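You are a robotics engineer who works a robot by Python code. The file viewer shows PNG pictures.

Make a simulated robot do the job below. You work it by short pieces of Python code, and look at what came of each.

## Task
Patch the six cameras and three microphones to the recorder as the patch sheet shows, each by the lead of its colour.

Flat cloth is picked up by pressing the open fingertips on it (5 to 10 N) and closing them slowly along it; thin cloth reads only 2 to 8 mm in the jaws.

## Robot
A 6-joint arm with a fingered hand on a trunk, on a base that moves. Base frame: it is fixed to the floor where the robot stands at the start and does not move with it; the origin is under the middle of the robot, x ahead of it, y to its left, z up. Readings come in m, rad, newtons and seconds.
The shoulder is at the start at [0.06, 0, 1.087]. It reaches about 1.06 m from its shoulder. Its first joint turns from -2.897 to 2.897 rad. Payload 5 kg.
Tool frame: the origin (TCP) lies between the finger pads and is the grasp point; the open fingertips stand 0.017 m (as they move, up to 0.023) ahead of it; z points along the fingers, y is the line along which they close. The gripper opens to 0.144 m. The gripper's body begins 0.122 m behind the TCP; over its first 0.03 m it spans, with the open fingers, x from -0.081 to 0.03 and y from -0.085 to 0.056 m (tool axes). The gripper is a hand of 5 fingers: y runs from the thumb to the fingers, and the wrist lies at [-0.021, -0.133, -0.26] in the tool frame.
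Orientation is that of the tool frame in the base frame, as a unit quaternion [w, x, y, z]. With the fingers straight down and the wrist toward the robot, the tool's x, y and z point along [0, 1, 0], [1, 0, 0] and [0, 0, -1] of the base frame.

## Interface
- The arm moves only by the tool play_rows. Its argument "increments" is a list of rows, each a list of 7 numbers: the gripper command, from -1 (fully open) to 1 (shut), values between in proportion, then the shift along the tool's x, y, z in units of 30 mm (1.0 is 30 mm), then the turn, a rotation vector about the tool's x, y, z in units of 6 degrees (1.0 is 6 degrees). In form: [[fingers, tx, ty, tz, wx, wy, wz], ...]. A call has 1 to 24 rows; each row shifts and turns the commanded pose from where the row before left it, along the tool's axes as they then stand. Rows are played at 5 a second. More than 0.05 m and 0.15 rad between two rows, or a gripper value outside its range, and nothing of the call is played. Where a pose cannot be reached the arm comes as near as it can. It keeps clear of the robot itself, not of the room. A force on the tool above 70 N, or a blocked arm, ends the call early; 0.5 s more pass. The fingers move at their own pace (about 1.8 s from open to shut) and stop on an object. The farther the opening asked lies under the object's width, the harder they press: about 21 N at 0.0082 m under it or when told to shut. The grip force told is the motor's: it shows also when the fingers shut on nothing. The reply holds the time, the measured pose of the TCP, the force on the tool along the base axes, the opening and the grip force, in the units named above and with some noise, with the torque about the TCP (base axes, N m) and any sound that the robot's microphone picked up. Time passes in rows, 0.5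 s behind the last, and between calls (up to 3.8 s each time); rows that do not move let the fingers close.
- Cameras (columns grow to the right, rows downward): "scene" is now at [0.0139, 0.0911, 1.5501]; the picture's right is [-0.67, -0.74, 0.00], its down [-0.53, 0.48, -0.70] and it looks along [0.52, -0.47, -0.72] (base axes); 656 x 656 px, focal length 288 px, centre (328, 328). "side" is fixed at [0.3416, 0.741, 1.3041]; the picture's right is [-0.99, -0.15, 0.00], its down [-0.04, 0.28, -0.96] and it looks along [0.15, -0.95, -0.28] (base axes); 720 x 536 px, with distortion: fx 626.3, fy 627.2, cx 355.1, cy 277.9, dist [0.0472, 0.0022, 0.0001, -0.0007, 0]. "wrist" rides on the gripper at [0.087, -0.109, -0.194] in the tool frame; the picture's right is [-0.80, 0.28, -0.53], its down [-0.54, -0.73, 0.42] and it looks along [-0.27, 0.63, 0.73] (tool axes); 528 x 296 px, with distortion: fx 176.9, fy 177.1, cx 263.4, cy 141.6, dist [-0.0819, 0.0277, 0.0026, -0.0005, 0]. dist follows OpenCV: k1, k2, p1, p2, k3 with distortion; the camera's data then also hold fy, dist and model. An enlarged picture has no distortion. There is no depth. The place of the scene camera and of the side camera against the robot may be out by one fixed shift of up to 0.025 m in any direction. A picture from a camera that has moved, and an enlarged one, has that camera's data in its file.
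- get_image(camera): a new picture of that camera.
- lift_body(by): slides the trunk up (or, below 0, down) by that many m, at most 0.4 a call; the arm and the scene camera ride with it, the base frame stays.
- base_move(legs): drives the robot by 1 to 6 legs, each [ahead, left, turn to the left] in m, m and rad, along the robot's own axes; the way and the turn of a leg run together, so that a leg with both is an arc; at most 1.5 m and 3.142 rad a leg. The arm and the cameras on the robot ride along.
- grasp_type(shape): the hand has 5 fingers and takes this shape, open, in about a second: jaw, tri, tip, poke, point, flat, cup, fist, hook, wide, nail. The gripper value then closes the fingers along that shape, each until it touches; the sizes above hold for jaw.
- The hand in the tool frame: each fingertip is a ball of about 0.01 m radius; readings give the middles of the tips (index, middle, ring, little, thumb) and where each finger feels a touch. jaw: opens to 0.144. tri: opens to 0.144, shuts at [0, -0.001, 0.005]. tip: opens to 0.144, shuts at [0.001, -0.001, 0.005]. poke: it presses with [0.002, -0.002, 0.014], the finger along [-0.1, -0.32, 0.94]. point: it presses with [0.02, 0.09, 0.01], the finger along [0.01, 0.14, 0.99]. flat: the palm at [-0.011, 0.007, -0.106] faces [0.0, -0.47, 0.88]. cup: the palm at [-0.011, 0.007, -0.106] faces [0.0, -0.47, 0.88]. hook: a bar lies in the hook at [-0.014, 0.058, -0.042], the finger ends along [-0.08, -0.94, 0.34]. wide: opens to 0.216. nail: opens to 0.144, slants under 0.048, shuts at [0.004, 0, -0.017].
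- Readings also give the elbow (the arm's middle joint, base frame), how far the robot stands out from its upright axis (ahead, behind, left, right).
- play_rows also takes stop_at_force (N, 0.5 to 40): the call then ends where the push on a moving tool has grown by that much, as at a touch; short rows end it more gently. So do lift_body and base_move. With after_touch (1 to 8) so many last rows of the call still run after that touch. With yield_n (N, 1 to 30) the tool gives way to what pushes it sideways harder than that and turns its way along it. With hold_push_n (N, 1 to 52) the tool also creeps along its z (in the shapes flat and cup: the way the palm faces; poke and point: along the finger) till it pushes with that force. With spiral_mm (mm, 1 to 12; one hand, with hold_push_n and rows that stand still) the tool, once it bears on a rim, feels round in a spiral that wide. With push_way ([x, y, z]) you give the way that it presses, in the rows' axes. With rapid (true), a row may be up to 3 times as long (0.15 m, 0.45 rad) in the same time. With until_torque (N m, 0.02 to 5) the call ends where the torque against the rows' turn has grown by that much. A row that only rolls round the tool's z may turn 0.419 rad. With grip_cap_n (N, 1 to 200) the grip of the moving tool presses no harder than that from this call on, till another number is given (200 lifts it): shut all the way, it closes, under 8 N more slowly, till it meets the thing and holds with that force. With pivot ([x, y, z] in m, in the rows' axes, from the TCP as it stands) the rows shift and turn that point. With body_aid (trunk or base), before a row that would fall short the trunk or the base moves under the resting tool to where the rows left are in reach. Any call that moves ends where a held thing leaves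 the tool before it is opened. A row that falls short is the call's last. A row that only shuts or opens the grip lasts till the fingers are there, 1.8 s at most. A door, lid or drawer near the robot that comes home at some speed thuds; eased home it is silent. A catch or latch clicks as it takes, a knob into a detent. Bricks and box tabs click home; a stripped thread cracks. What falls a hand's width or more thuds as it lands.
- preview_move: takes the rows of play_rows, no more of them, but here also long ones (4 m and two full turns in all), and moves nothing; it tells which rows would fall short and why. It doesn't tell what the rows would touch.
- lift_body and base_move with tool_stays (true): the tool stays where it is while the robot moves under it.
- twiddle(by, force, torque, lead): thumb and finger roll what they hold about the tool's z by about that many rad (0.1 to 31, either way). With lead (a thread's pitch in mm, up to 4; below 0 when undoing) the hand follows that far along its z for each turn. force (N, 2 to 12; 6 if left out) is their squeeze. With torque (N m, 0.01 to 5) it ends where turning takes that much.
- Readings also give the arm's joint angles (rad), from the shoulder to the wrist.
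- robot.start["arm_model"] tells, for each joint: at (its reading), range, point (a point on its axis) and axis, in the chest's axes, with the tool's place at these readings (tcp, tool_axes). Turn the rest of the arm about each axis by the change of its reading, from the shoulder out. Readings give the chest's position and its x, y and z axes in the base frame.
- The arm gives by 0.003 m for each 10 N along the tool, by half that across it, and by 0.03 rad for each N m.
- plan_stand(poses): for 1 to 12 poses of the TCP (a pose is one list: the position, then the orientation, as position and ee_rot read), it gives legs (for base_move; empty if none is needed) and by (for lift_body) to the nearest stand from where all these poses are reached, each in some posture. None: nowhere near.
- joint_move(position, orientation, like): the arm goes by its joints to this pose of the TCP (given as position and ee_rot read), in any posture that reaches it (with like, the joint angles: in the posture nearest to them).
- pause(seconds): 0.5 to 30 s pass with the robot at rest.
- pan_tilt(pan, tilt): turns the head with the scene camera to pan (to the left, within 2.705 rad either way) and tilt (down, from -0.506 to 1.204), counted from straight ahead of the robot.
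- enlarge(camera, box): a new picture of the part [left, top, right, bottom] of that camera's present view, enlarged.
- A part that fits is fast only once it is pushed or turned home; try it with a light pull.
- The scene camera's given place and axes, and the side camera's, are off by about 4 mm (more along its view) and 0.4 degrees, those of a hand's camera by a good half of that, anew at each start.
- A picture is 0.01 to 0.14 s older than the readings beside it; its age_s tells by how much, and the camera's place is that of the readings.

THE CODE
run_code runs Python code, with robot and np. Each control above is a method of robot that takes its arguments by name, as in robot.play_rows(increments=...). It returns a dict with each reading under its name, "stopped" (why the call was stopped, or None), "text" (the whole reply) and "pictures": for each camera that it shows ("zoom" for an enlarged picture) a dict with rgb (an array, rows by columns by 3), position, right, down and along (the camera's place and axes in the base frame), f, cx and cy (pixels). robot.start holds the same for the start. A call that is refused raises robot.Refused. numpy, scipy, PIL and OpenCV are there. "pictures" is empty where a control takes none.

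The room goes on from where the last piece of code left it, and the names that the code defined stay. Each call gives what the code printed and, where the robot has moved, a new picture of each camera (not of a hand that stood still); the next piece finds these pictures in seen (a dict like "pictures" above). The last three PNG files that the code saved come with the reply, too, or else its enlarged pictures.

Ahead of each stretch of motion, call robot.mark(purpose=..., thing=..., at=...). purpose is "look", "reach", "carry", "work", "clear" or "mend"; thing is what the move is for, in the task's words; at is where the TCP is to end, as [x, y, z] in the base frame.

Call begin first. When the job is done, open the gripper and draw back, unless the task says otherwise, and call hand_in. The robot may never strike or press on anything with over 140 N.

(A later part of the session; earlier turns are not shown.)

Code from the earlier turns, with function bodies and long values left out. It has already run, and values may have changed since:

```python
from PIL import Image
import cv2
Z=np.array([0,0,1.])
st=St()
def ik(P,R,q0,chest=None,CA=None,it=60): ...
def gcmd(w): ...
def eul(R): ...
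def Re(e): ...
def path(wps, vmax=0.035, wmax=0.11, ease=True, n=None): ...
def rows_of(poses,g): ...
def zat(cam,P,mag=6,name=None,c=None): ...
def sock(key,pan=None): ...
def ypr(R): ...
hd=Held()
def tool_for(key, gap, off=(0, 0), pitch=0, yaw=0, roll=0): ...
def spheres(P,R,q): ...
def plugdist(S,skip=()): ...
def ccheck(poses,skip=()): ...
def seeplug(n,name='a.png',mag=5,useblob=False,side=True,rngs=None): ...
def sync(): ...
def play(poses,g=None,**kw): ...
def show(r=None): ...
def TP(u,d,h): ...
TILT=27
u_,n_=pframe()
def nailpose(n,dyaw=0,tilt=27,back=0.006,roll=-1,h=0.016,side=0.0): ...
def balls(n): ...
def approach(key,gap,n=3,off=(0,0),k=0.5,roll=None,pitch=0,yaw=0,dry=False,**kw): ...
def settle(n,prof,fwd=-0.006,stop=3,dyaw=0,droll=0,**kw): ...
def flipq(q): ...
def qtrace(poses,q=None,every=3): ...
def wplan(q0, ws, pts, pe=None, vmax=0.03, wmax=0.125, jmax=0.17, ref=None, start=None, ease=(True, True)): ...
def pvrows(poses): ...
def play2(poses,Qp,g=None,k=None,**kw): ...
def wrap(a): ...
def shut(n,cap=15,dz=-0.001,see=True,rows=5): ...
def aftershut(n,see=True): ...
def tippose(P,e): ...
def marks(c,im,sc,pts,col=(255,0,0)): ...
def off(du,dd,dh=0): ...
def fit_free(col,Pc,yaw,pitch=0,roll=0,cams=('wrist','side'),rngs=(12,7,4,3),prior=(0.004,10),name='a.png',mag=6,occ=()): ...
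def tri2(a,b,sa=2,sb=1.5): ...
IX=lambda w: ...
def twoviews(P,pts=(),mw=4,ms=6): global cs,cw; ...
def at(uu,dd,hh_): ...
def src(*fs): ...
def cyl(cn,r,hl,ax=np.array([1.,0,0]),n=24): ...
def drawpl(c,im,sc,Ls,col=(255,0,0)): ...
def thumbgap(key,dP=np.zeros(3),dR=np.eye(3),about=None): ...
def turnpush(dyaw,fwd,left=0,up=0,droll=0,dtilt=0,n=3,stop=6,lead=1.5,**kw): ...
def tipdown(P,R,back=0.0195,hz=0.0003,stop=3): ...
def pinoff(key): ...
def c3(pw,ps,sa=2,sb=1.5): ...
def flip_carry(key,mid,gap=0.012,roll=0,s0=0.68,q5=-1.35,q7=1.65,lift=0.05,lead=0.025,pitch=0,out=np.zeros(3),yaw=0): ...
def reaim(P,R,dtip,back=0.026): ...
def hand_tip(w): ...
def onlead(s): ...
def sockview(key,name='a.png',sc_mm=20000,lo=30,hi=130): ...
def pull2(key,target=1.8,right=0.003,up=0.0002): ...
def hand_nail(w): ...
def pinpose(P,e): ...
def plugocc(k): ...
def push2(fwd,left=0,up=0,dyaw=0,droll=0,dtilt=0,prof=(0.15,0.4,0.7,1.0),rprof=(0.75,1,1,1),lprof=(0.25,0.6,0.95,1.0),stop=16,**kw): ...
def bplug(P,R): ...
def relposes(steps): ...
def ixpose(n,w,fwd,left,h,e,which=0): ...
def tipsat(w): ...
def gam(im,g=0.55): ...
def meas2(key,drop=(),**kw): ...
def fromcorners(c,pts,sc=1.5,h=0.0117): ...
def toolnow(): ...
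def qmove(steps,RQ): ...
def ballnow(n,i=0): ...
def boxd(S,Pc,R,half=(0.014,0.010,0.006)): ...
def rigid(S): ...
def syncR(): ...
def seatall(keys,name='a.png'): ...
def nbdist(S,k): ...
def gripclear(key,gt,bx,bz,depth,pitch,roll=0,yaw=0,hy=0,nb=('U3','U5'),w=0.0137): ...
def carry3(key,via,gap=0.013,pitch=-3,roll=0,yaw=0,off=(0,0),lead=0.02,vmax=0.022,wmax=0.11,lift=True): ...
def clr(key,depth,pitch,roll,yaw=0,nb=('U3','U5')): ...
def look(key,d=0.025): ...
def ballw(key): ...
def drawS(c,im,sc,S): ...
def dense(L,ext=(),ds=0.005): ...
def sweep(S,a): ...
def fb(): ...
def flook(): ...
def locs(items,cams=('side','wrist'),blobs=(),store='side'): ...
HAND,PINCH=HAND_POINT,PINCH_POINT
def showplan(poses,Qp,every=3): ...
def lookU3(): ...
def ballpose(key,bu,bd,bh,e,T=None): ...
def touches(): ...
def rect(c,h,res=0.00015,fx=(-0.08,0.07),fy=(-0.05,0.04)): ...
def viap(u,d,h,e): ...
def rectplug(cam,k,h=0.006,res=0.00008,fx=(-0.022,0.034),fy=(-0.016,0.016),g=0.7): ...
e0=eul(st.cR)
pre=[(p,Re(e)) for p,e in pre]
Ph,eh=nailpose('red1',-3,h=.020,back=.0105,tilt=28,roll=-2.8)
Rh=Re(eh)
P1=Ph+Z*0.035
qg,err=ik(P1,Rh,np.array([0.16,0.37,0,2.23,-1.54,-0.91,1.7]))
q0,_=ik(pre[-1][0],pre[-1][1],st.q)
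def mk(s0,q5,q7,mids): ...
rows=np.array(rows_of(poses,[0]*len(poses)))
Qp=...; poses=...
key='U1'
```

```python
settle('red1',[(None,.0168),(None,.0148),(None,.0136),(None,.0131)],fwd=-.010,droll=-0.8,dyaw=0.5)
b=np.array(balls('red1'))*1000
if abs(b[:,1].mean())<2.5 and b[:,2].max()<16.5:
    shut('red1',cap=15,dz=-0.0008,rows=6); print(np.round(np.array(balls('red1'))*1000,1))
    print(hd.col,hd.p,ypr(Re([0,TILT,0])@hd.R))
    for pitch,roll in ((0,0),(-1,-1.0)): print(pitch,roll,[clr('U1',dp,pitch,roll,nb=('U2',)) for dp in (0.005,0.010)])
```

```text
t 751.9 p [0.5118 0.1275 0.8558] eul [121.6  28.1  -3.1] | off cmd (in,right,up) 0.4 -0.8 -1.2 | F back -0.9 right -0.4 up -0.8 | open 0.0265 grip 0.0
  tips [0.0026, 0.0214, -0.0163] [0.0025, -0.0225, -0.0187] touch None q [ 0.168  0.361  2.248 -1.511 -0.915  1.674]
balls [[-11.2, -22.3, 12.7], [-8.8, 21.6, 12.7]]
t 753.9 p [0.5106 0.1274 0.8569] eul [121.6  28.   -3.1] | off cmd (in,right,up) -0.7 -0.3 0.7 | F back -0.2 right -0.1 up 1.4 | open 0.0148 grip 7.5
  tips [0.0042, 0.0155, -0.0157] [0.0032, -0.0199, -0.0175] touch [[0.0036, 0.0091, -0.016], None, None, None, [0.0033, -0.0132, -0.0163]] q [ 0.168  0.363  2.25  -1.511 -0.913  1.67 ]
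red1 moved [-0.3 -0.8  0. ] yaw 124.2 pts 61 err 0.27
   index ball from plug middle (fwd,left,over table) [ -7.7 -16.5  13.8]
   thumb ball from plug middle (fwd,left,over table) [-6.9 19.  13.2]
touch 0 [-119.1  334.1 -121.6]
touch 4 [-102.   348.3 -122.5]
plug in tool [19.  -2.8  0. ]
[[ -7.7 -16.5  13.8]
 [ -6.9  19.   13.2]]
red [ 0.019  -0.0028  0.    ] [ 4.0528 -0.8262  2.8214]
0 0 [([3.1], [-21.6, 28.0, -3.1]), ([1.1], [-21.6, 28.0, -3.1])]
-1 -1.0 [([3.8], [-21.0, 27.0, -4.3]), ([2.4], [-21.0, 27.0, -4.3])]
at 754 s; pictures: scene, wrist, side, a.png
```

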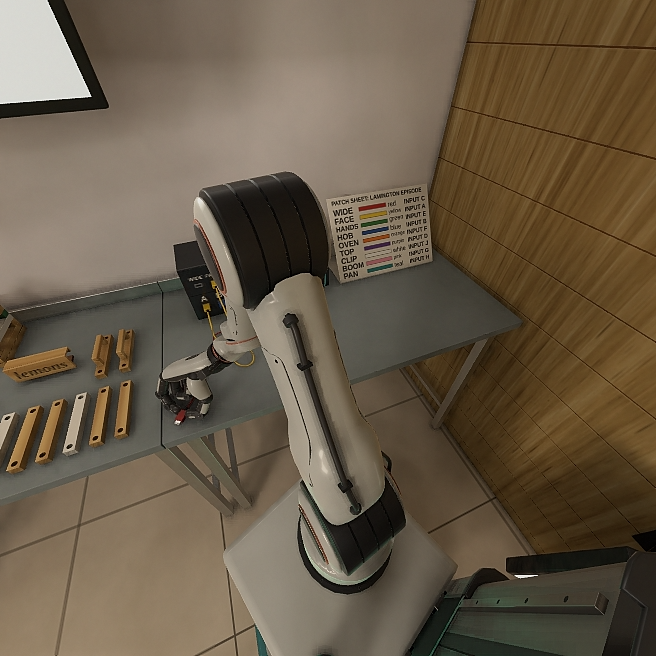

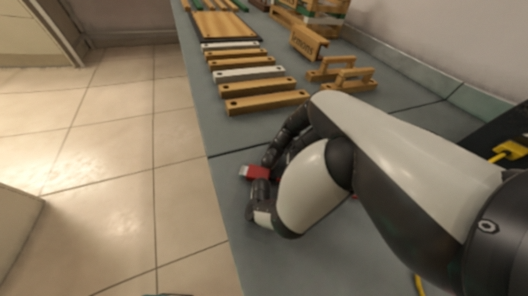

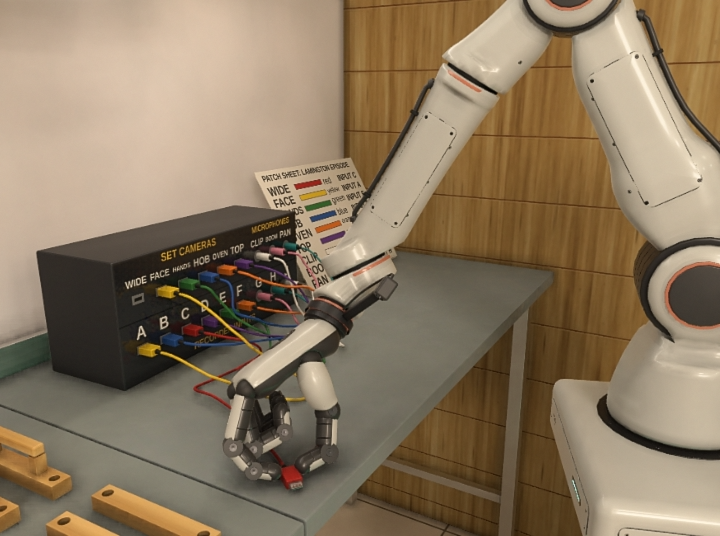

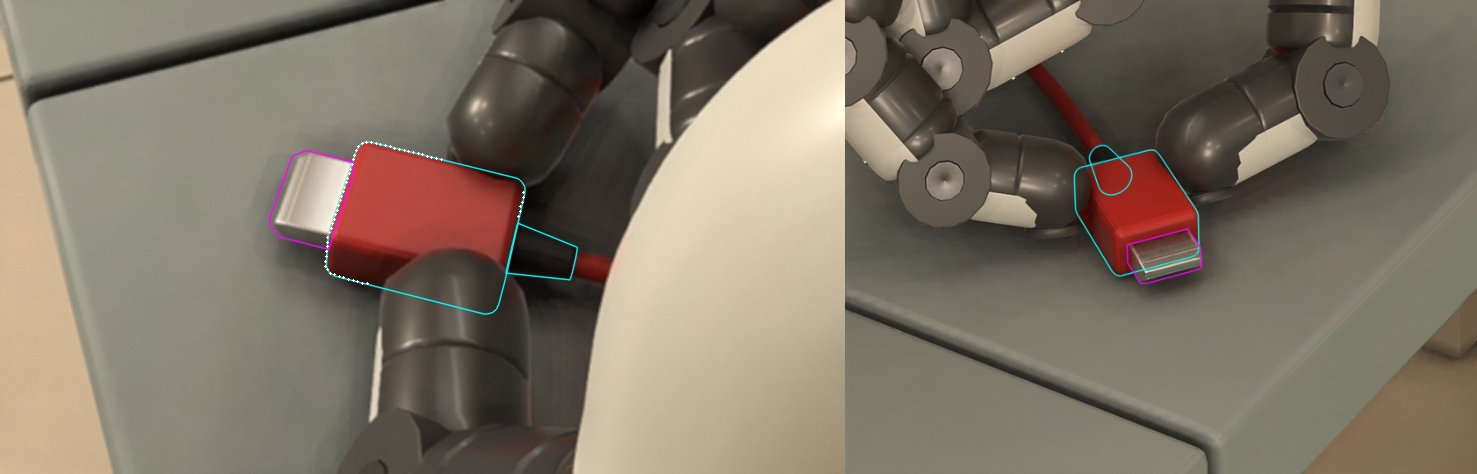

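```python
poses,Qp=flip_carry(key,[(0.44,TP(-0.055,0.21,0.125)),(0.8,TP(0.012,0.115,0.158))],gap=0.012,roll=-1,pitch=-1,s0=0.44,q5=-1.45,q7=1.9,lift=0.05,lead=0.02,out=n_*0.015)
showplan(poses,Qp,3); print(len(poses)); ccheck(poses[-6:]) if False else None
rows=np.array(rows_of(poses,[0]*len(poses))); print(np.linalg.norm(rows[:,4:],axis=1).max()*np.radians(6),np.linalg.norm(rows[:,1:4],axis=1).max()*0.03); print(pvrows(poses[:24]))
print([round(float(plugdist(spheres(P,R,q)).min()*1000)) for (P,R),q in zip(poses[-8:],Qp[-8:])])
```

```text
0 [-0.071  0.339  0.017] [122.  28.  -4.] [ 0.17  0.34  2.25 -1.53 -0.93  1.7 ] box 243 plugs 209 table 6 sheet 999
3 [-0.071  0.326  0.069] [110.  23.  -4.] [ 0.11  0.11  2.37 -1.51 -0.68  1.76] box 245 plugs 214 table 58 sheet 999
6 [-0.066  0.264  0.107] [90. 19. -6.] [ 0.01  0.02  2.34 -1.47 -0.29  1.84] box 199 plugs 183 table 95 sheet 999
9 [-0.05   0.2    0.129] [70. 19. -8.] [-0.06  0.06  2.25 -1.44  0.08  1.92] box 133 plugs 136 table 117 sheet 999
12 [-0.023  0.16   0.147] [49. 20. -8.] [-0.13  0.1   2.15 -1.41  0.46  1.99] box 99 plugs 104 table 135 sheet 999
15 [0.003 0.128 0.157] [29. 21. -8.] [-0.17  0.2   2.   -1.39  0.81  2.05] box 83 plugs 76 table 145 sheet 999
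18 [0.022 0.098 0.156] [ 8. 23. -8.] [-0.2   0.36  1.79 -1.36  1.15  2.11] box 74 plugs 51 table 144 sheet 999
21 [0.036 0.072 0.147] [-14.  26.  -6.] [-0.19  0.56  1.52 -1.34  1.47  2.16] box 62 plugs 31 table 136 sheet 999
24 [0.04  0.047 0.143] [-21.  27.  -4.] [-0.18  0.62  1.42 -1.34  1.56  2.18] box 36 plugs 13 table 132 sheet 999
25 [0.04  0.044 0.143] [-21.  27.  -4.] [-0.18  0.62  1.42 -1.34  1.56  2.18] box 33 plugs 11 table 132 sheet 999
26
0.12377910338048023 0.02943078051543438
every row is in reach
[51, 44, 38, 31, 25, 17, 13, 11]
at 754 s; pictures: scene, wrist, side
```

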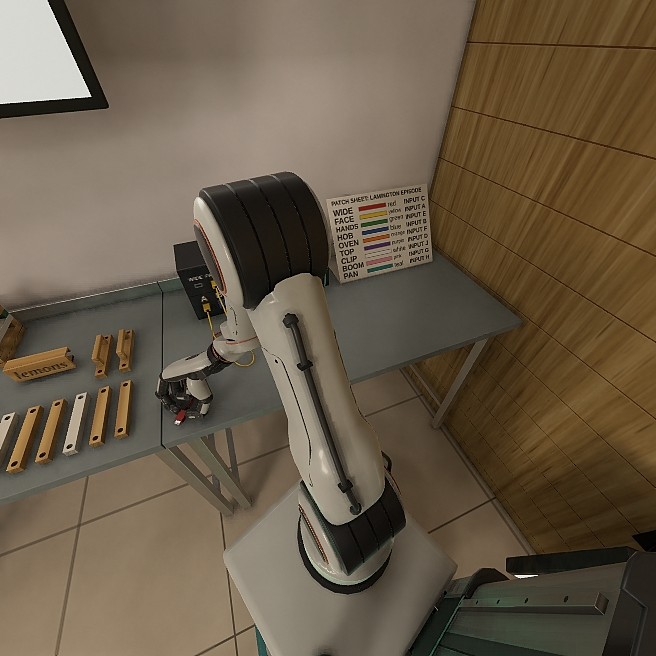

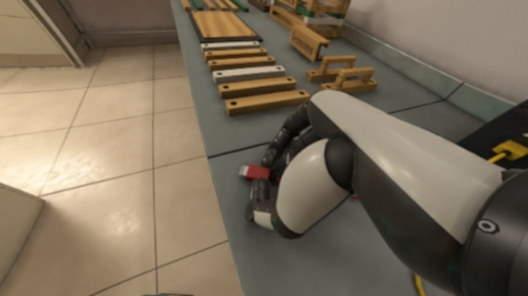

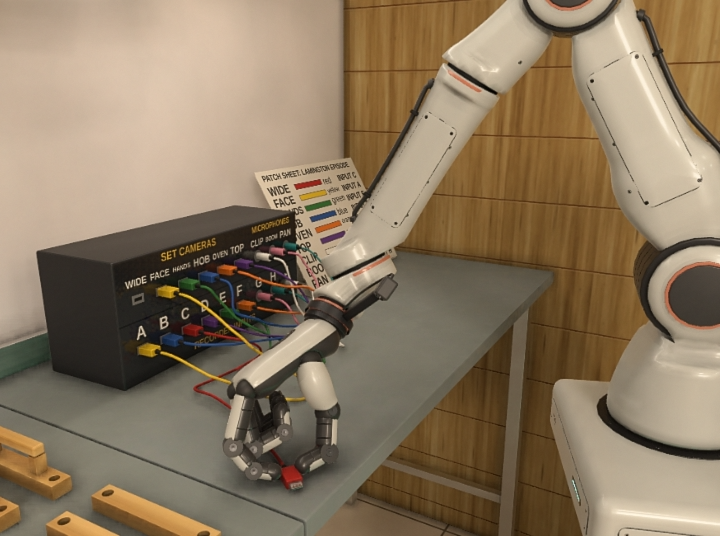

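```python
robot.mark(purpose='carry',thing='red lead, second plug to WIDE',at=list(poses[-1][0]))
r=play2(poses,Qp,1,k=22)
P,R=meas2(key,['L5']); bplug(P,R); look(key,0.04)
```

```text
after row 22 q [-0.19  0.56  1.51 -1.35  1.48  2.15] off plan 0.01 None
t 760.7 p [ 0.7578 -0.0844  0.9858] eul [-20.8  27.   -4.8] | off cmd (in,right,up) -0.9 1.9 -0.6 | F back -0.0 right 0.4 up -0.1 | open 0.0142 grip 7.1
  tips [0.0042, 0.0155, -0.0157] [0.0033, -0.0199, -0.0181] touch [[0.0044, 0.0088, -0.0159], None, None, None, [0.0035, -0.0112, -0.0163]] q [-0.171  0.668  1.346 -1.346  1.581  2.135]
station fix [ 0.2  1.1  0.6  1.1 -0.6 -0. ] [] [('L1', 38), ('L2', 9), ('L3', 34), ('U2', 32), ('U3', 53)]
plug in tool [20.4 -4.7 -2.5] ypr in grip [4.5 0.5 3.6] pts [74, 40] err mm 0.03 wrist shift [ 0.4  0.2 -0. ]
tip vs U1: right -0.3 up 2.3 gap 12.7 mm | yaw 0.5 pitch 0.3 roll -0.7
  ball 0 [-21.9 -18.2   5.7] world [18.1 44.5  8.1]
  ball 4 [-21.   17.3   5.2] world [-17.3  43.9   7.2]
at 761 s; pictures: scene, wrist, side, a.png, b.png, c.png
```

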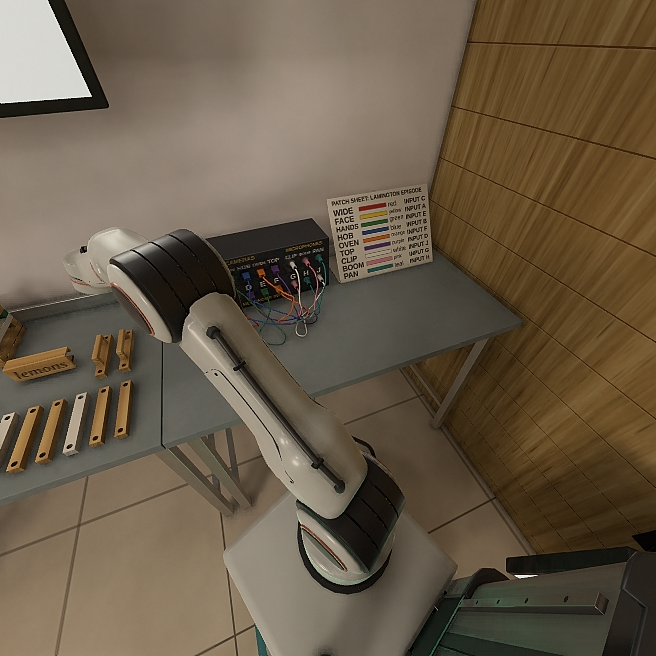

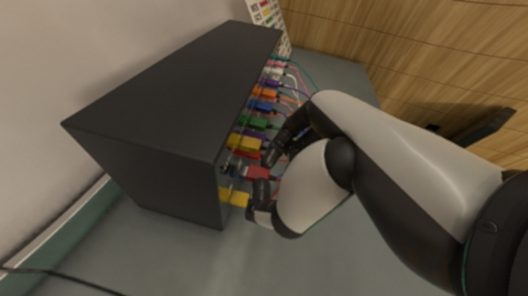

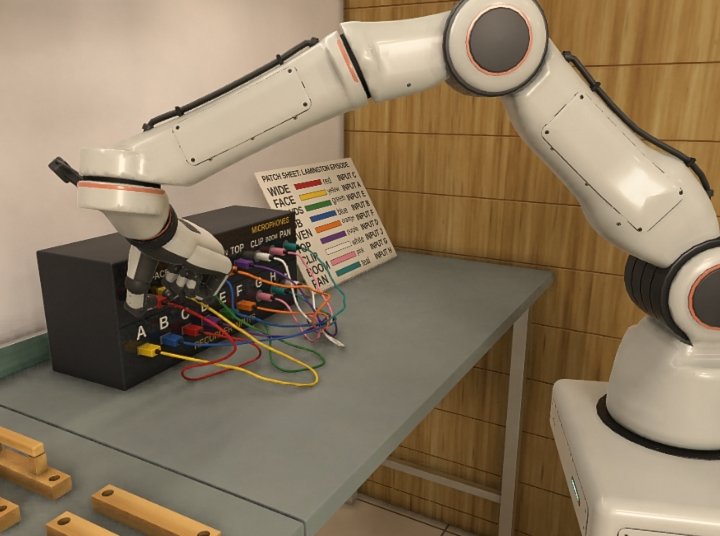

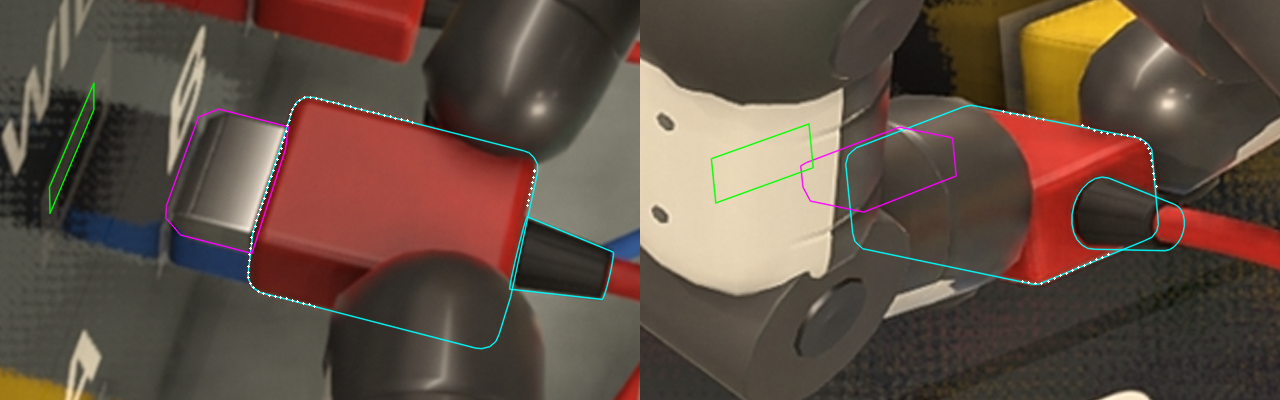

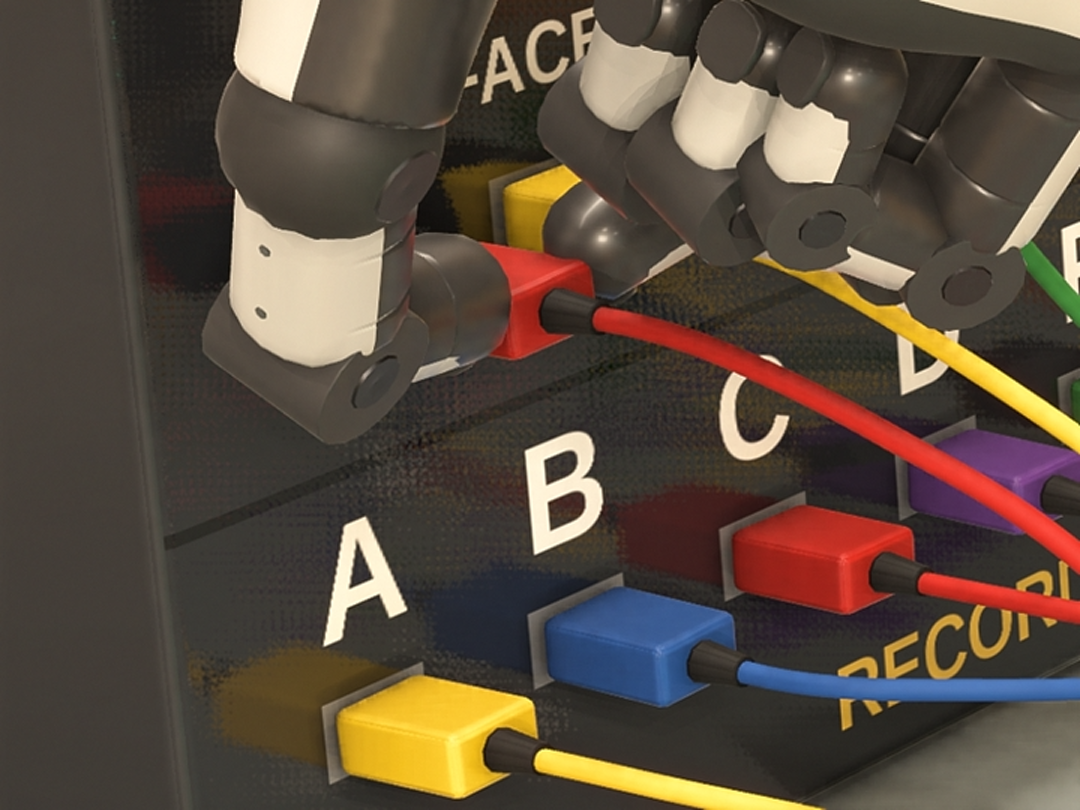

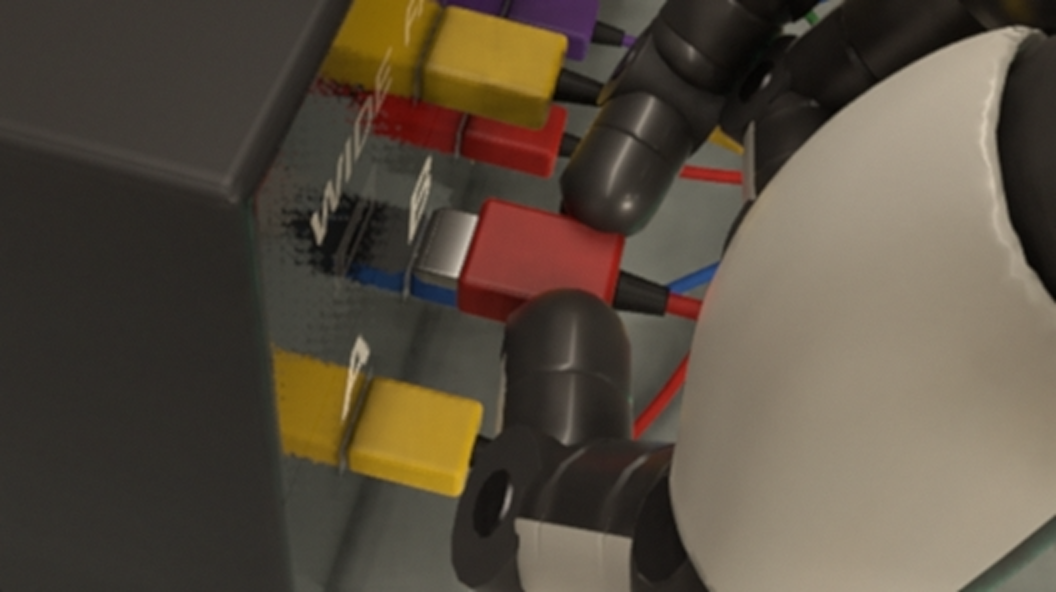

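```python
for pitch,roll in ((0,0),(-1,-1.0),(-1.5,-1.5)): print(pitch,roll,[clr('U1',dp,pitch,roll,nb=('U2',)) for dp in (0.003,0.005,0.010)])
robot.mark(purpose='work',thing='red lead, plug into WIDE',at=list(tool_for(key,-0.010,pitch=-1,roll=-1)[0]))
approach(key,.0038,n=5,k=.6,roll=-0.8,pitch=-1.2,off=(-0.0005,0.0009),grip_cap_n=200)
P,R=meas2(key,['L5']); bplug(P,R); look(key,0.02)
```

```text
0 0 [([2.0], [-21.6, 26.7, -4.1]), ([1.0], [-21.6, 26.7, -4.1]), ([-0.4], [-21.6, 26.7, -4.1])]
-1 -1.0 [([2.5], [-21.1, 25.7, -5.2]), ([1.6], [-21.1, 25.7, -5.2]), ([0.7], [-21.1, 25.7, -5.2])]
-1.5 -1.5 [([2.8], [-20.9, 25.2, -5.8]), ([2.0], [-20.9, 25.2, -5.8]), ([1.1], [-20.9, 25.2, -5.8])]
seated: [-21.2  25.5  -5. ] rows 1, box 8 mm (row 0, ball 0), plugs -1 mm (row 0, ball 11), table 131, joint step 0.15, ik err 0.0000, q [-0.15  0.76  0.    1.2  -1.35  1.64  2.04]
t 762.1 p [ 0.7653 -0.0849  0.9859] eul [-21.1  25.7  -5.2] | off cmd (in,right,up) -1.9 -0.4 0.4 | F back -0.1 right -0.4 up -0.6 | open 0.0139 grip 9.7
  tips [0.0042, 0.0155, -0.0157] [0.0042, -0.0201, -0.018] touch [[0.0035, 0.0088, -0.0155], None, None, None, [0.0025, -0.011, -0.0156]] q [-0.162  0.709  1.276 -1.346  1.62   2.079]
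station fix [ 0.   0.9  0.9  1.6 -0.4 -0.1] [] [('L1', 28), ('L2', 3), ('L3', 18), ('U2', 33), ('U3', 58)]
plug in tool [21.7 -2.6 -0.4] ypr in grip [3.9 0.6 3.2] pts [75, 47] err mm 0.04 wrist shift [ 0.3  0.1 -0. ]
tip vs U1: right 0.4 up 0.6 gap 3.3 mm | yaw -0.5 pitch -1.0 roll -1.4
  ball 0 [-23.7 -16.2   6.8] world [16.  36.9  8.4]
  ball 4 [-22.3  19.5   6.9] world [-19.6  35.3   7.5]
at 762 s; pictures: scene, wrist, side, a.png, b.png, c.png
```

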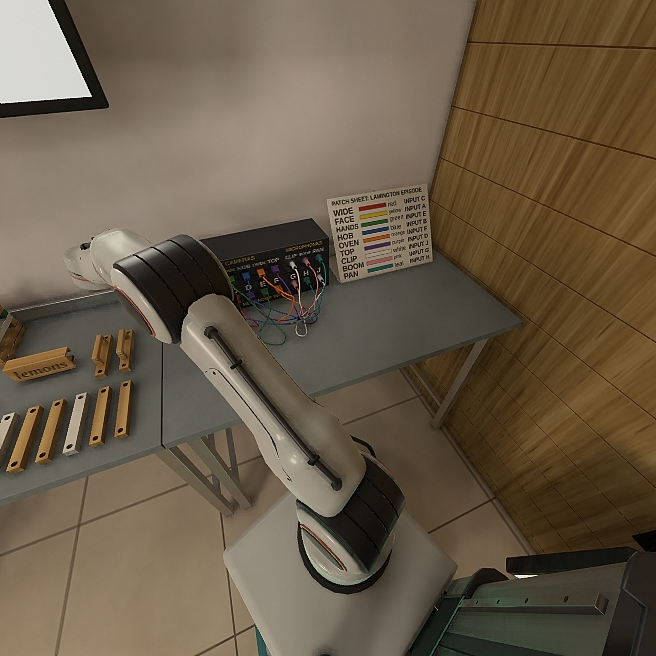

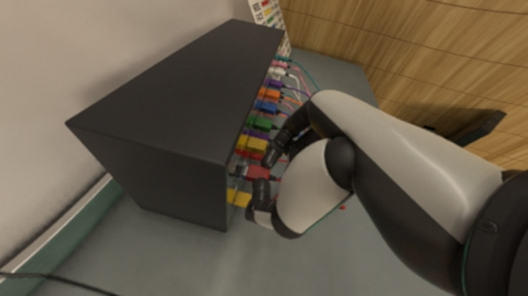

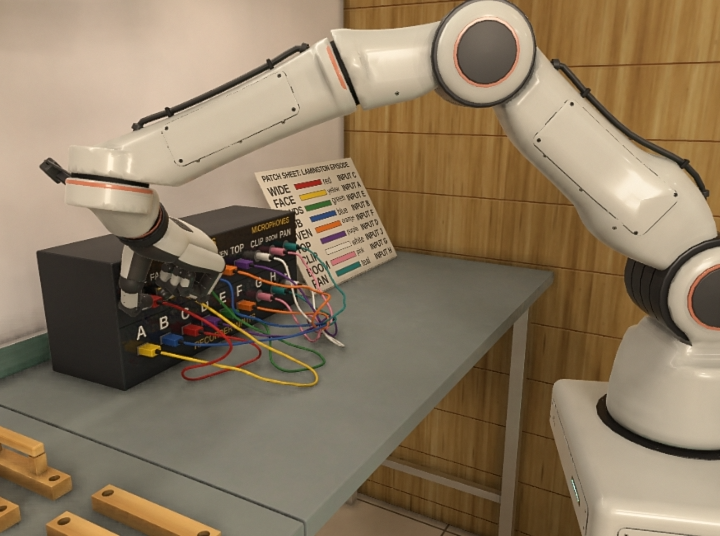

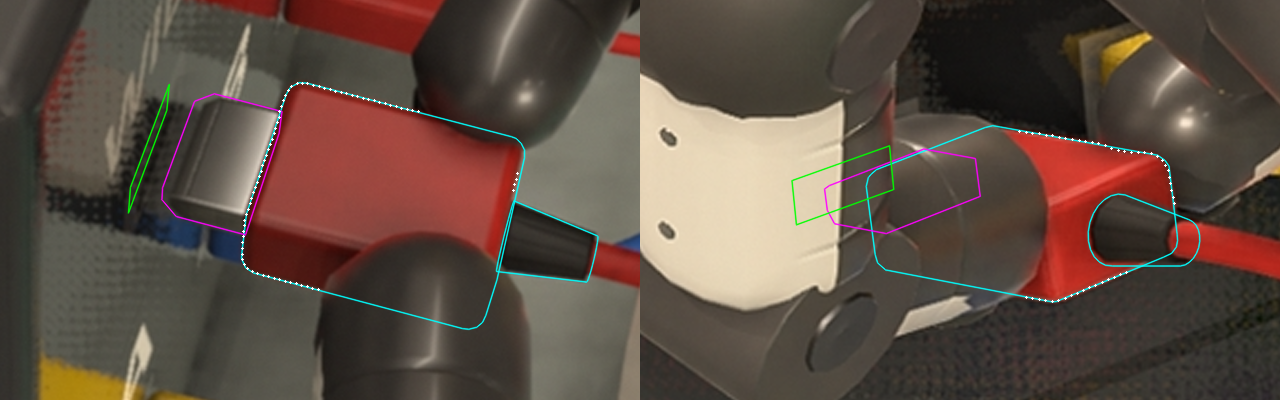

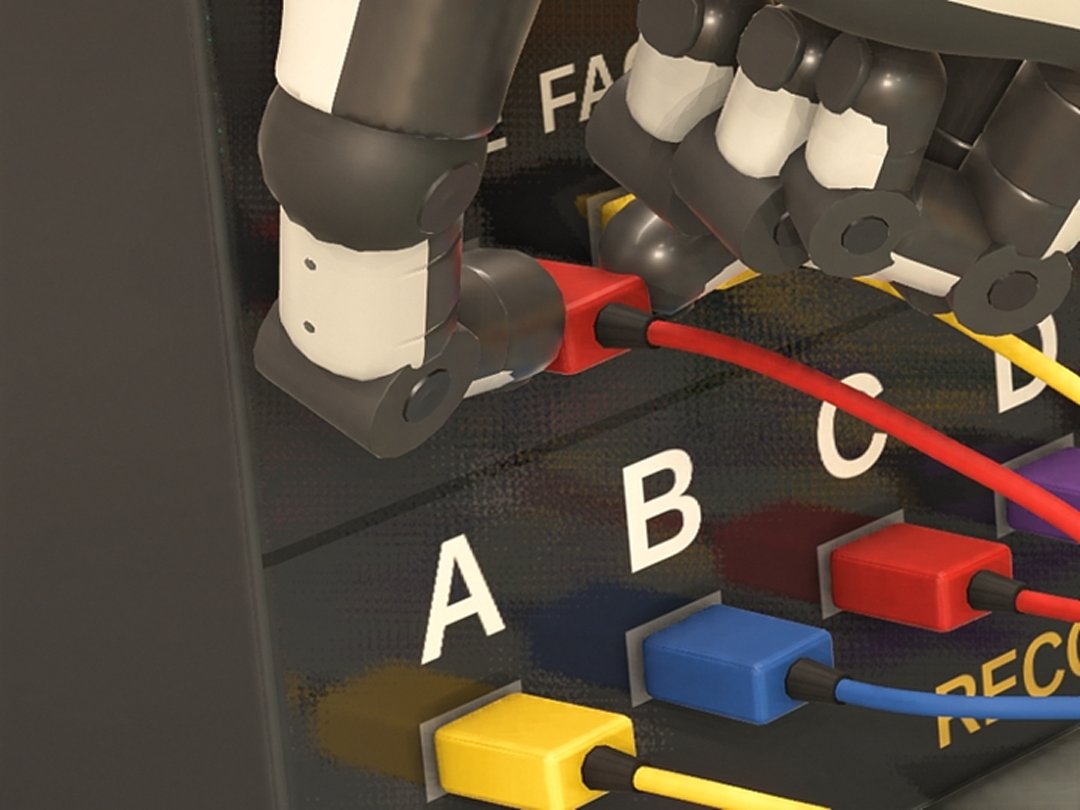

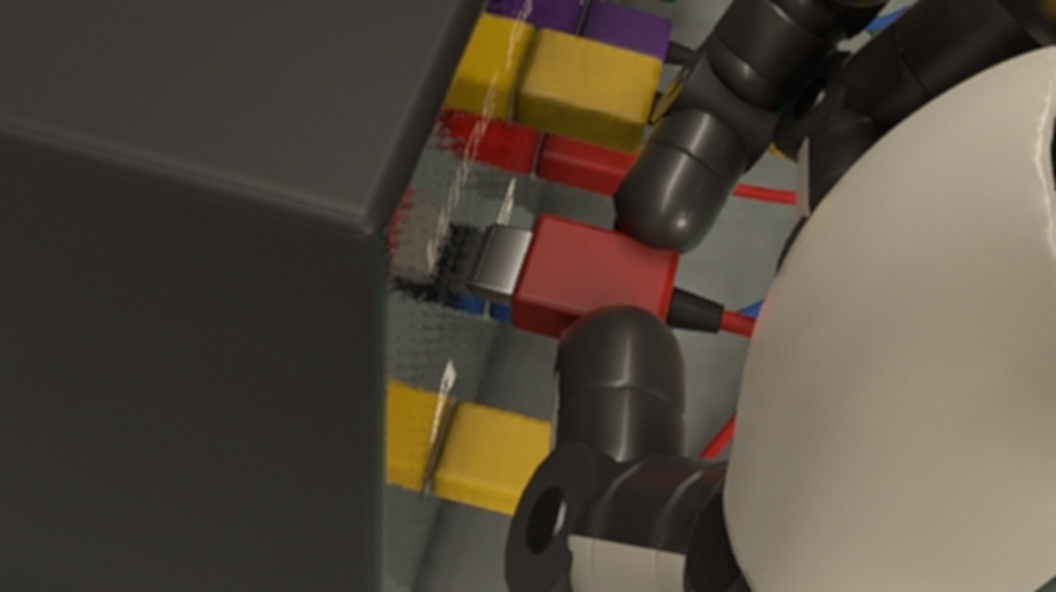

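```python
poses=relposes([(0.2,-0.5,0,0,0.2,0.4),(1.2,-0.7,-0.1,0,0.4,0.8),(2.7,-0.7,-0.1,0,0.4,0.8),(4.2,-0.7,-0.1,0,0.4,0.8),(5.7,-0.7,-0.1,0,0.4,0.8),(7.2,-0.7,-0.1,0,0.4,0.8),(8.6,-0.7,-0.1,0,0.4,0.8)])
r=play(poses,1,stop_at_force=10); show()
P,R=meas2(key,['L5','L2']); bplug(P,R)
z=zat('wrist',sock('U2')-n_*0.02,3.5); Image.fromarray(gam(cv2.resize(z['rgb'],None,fx=2,fy=2,interpolation=cv2.INTER_CUBIC),0.7)).save('c.png')
```

```text
t 763.9 p [ 0.773  -0.0873  0.9859] eul [-21.5  26.   -4.3] | off cmd (in,right,up) -2.6 0.3 0.5 | F back 7.8 right -0.3 up 1.5 | open 0.0136 grip 21.2
  tips [0.0042, 0.0155, -0.0157] [0.0027, -0.0187, -0.0181] touch [[0.0005, 0.0085, -0.0124], None, None, None, [0.0008, -0.0113, -0.0132]] q [-0.155  0.726  1.246 -1.335  1.616  2.072]
station fix [ 0.5  1.5 -0.4  1.5 -0.7  0.2] [] [('L1', 13), ('L3', 11), ('U2', 23), ('U3', 60)]
plug in tool [20.1 -3.3 -1.4] ypr in grip [4.5 1.2 2.6] pts [74, 44] err mm 0.03 wrist shift [ 0.4  0.2 -0. ]
tip vs U1: right -0.7 up 1.0 gap -2.9 mm | yaw 0.1 pitch -0.1 roll -1.2
  ball 0 [-21.9 -16.8   6.7] world [16.  29.   8.1]
  ball 4 [-21.6  17.5   6.6] world [-18.3  28.8   7.3]
at 764 s; pictures: scene, wrist, side, a.png, c.png
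```

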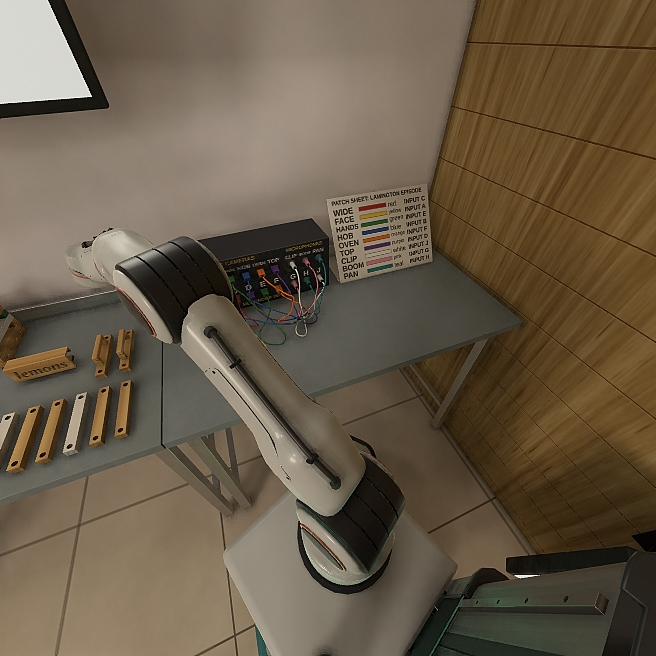

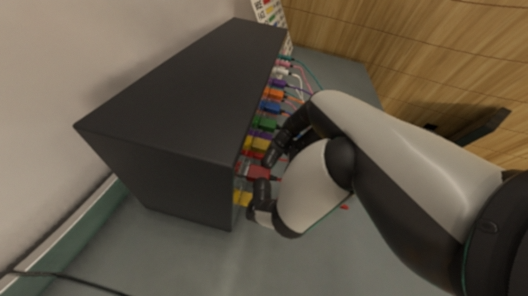

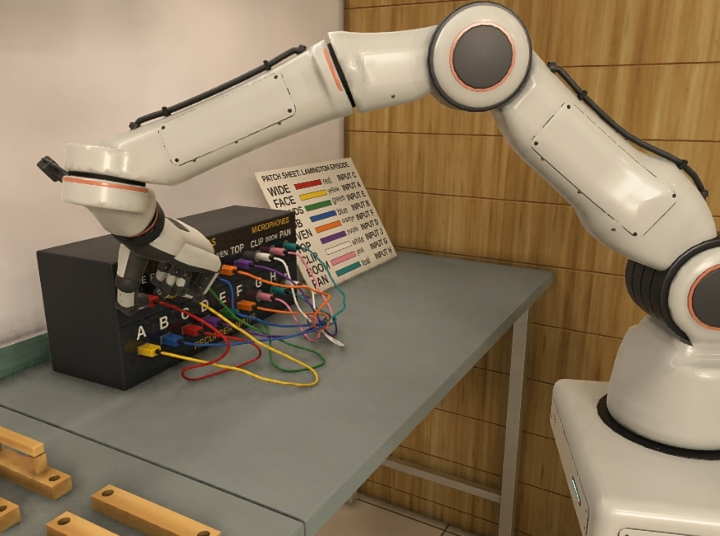

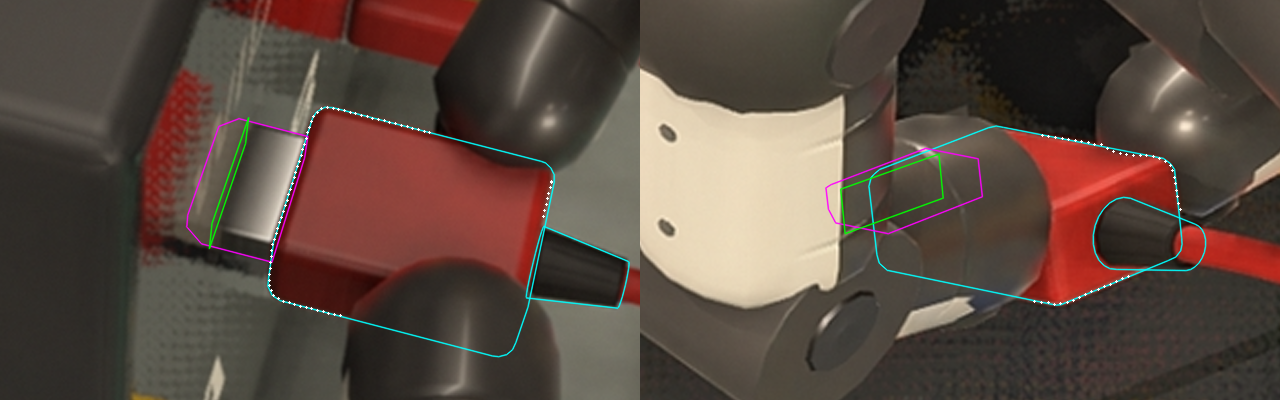

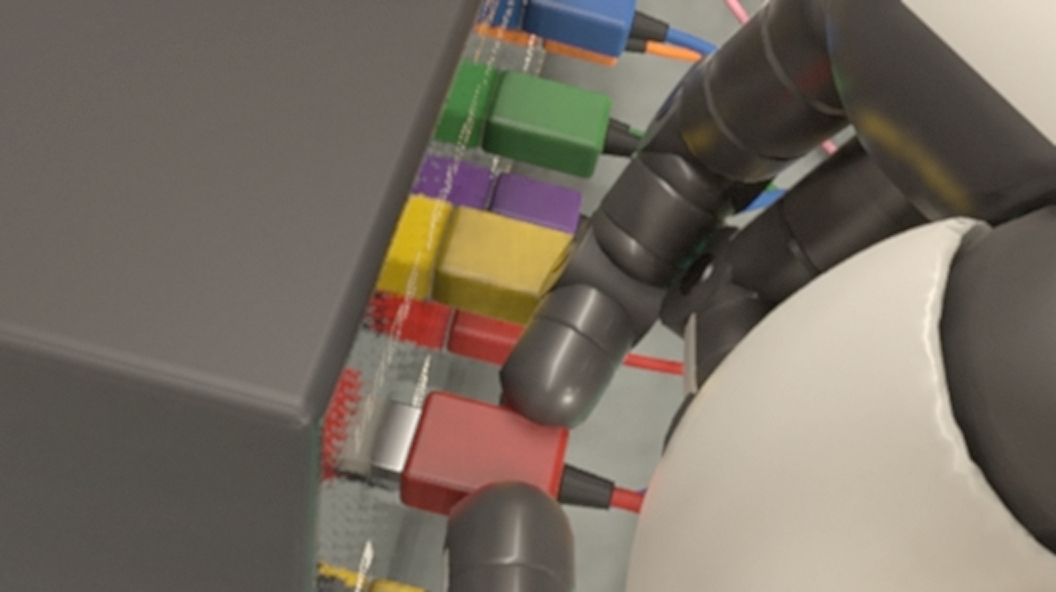

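```python
poses=relposes([(1.4,0,0,0,0,0.3),(2.8,0,0,0,0.1,0.5),(4.2,0,0,0,0.1,0.5),(5.6,0,0.1,0,0.1,0.3),(7.0,0,0.3,0,0,0.0)])
r=play(poses,1,stop_at_force=10); show()
P,R=meas2(key,['L5','L2']); bplug(P,R)
z=zat('wrist',sock('U2')-n_*0.02,3.5); Image.fromarray(gam(cv2.resize(z['rgb'],None,fx=2,fy=2,interpolation=cv2.INTER_CUBIC),0.7)).save('c.png')
```

```text
t 765.3 p [ 0.7775 -0.0866  0.9865] eul [-21.6  26.3  -3.9] | off cmd (in,right,up) -5.6 -1.8 0.8 | F back 16.1 right 0.5 up 2.8 | open 0.0143 grip 20.9
  tips [0.0042, 0.0155, -0.0157] [0.0021, -0.0192, -0.0194] touch [[0.003, 0.0093, -0.0148], None, None, None, [-0.0003, -0.0111, -0.0149]] q [-0.15   0.73   1.236 -1.328  1.606  2.07 ]
station fix [-0.6  0.2 -0.1  0.9  0.3 -0.9] [] [('L1', 7), ('L3', 6), ('U2', 20), ('U3', 59)]
plug in tool [17.9 -0.9 -1.8] ypr in grip [ 4.2 -3.1  3.3] pts [66, 51] err mm 0.04 wrist shift [ 0.6  0.3 -0.1]
tip vs U1: right -0.4 up 0.6 gap -4.5 mm | yaw -0.3 pitch -4.0 roll -0.2
  ball 0 [-19.9 -14.7   5.9] world [14.  25.   8.6]
  ball 4 [-21.   20.3   6.2] world [-20.9  25.9   8.9]
at 765 s; pictures: scene, wrist, side, a.png, c.png
```

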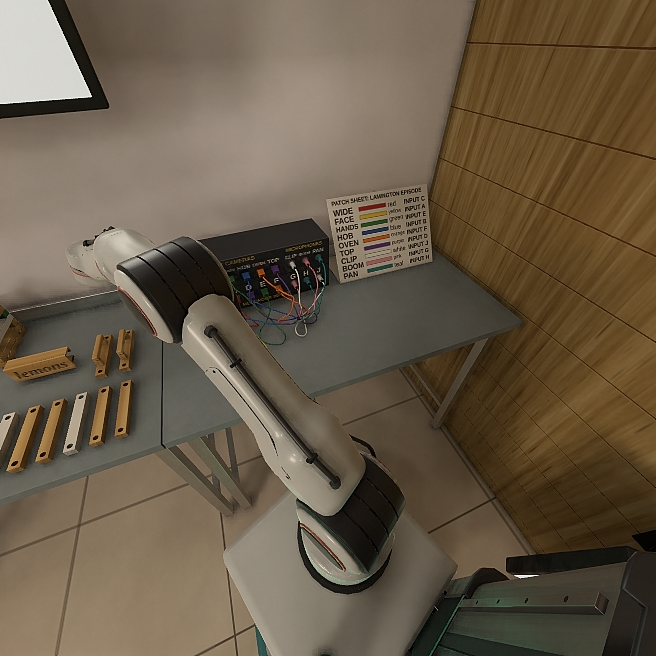

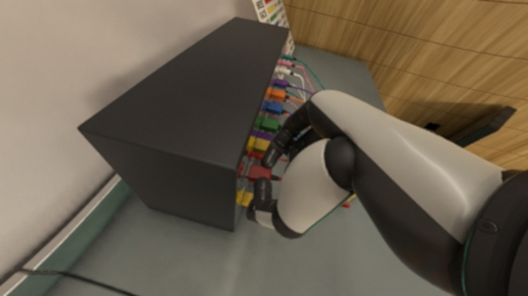

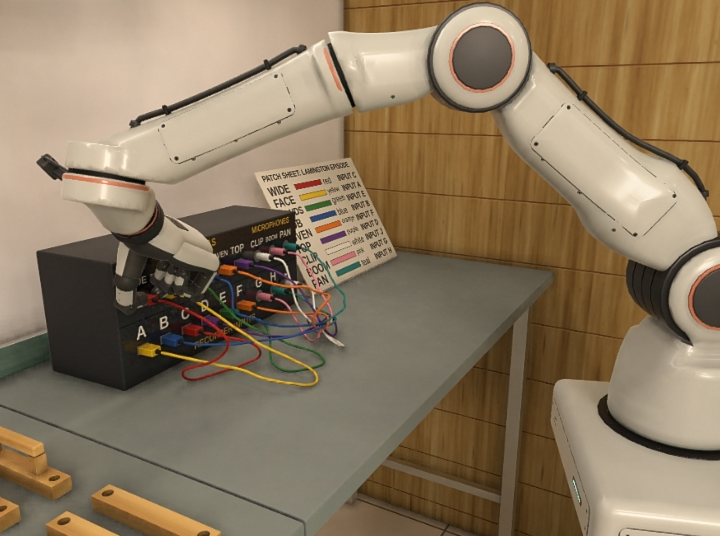

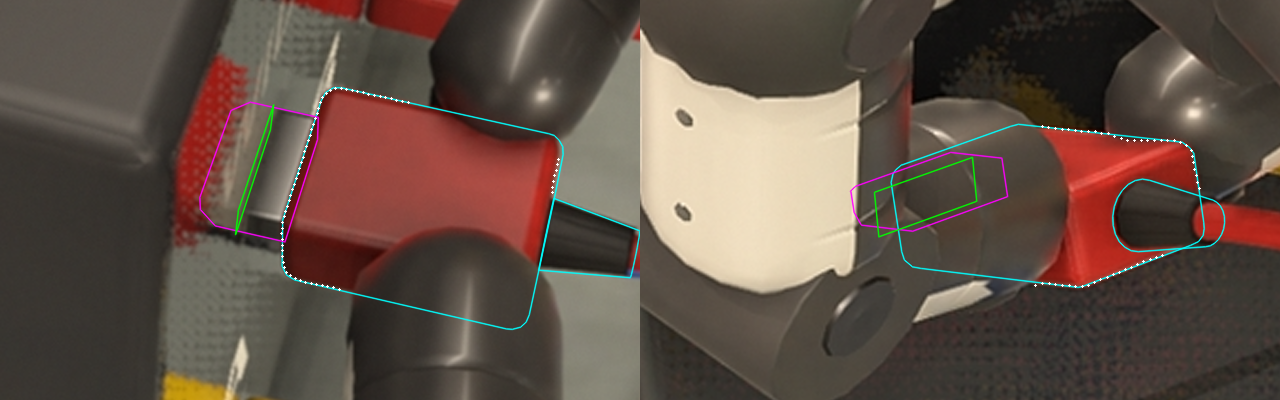

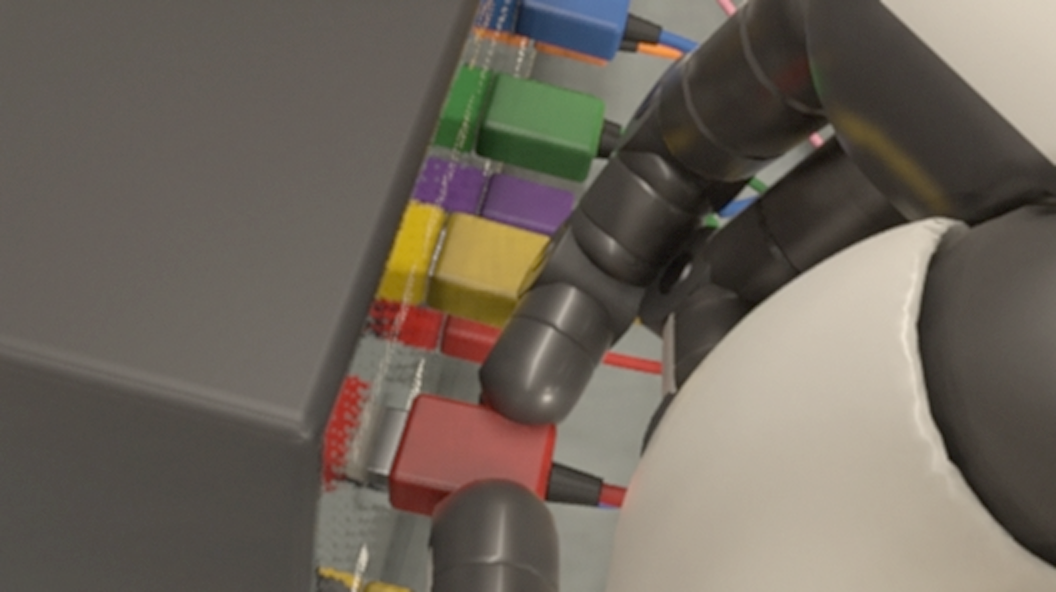

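```python
print(ballw(key).round(1),(st.cp-st.p)*1000)
e0=eul(st.cR); e=[-21.5,27,-3.5]
poses=relposes([(-3,-0.3,0.3),(-5.8,-0.5,0.6),(-6.0,-0.3,1.2),(-6.3,0.0,1.8)])
sv=(st.cp.copy(),st.cR.copy()); st.cp,st.cR=poses[-1]
try: p2=path([ballpose(key,-1,34,10,e0),ballpose(key,0.3,44,8.8,e),ballpose(key,0.8,48,8,e)],vmax=0.006)
finally: st.cp,st.cR=sv
poses=poses+p2+[p2[-1]]; g=[1,1]+[gcmd(0.022)]*(len(poses)-4)+[gcmd(0.0065)]*2
for (T,Rt),gg in zip(poses,g):
    H=hand_nail(0.022); S=np.c_[T+H[:,:3]@Rt.T,H[:,3]]; print(round(float(nbdist(S,'U2').min()*1000),1),end=' ')
robot.mark(purpose='reach',thing='red lead, rear of the plug in WIDE',at=list(poses[-1][0]))
r=play(poses,g); show(); print(ballw(key).round(1)); touches()
Image.fromarray(np.concatenate([rectplug('wrist',k,fx=(-0.012,0.06),fy=(-0.024,0.024),res=0.0001) for k in ('U2','U1')],0)).save('a.png')
z=zat('side',sock(key)-n_*0.03,6); Image.fromarray(cv2.resize(z['rgb'],None,fx=1.5,fy=1.5,interpolation=cv2.INTER_CUBIC)).save('b.png')
```

```text
[[ 14.   25.    8.6]
 [-20.9  25.9   8.9]] [ 4.6637 -3.5104 -0.7754]
0.4 1.2 1.6 2.0 3.0 5.6 7.4 9.2 10.9 11.4 11.4 t 768.6 p [ 0.7543 -0.0813  0.9863] eul [-21.2  26.7  -4.2] | off cmd (in,right,up) -0.4 0.1 1.2 | F back 0.7 right -0.3 up 0.5 | open 0.0091 grip 2.4
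  tips [0.0037, 0.0142, -0.0163] [0.0026, -0.0164, -0.018] touch None q [-0.169  0.661  1.354 -1.33   1.574  2.136]
[[ 15.1  49.4   8.7]
 [-15.5  48.9   7.7]]
at 769 s; pictures: scene, wrist, side, a.png, b.png
```

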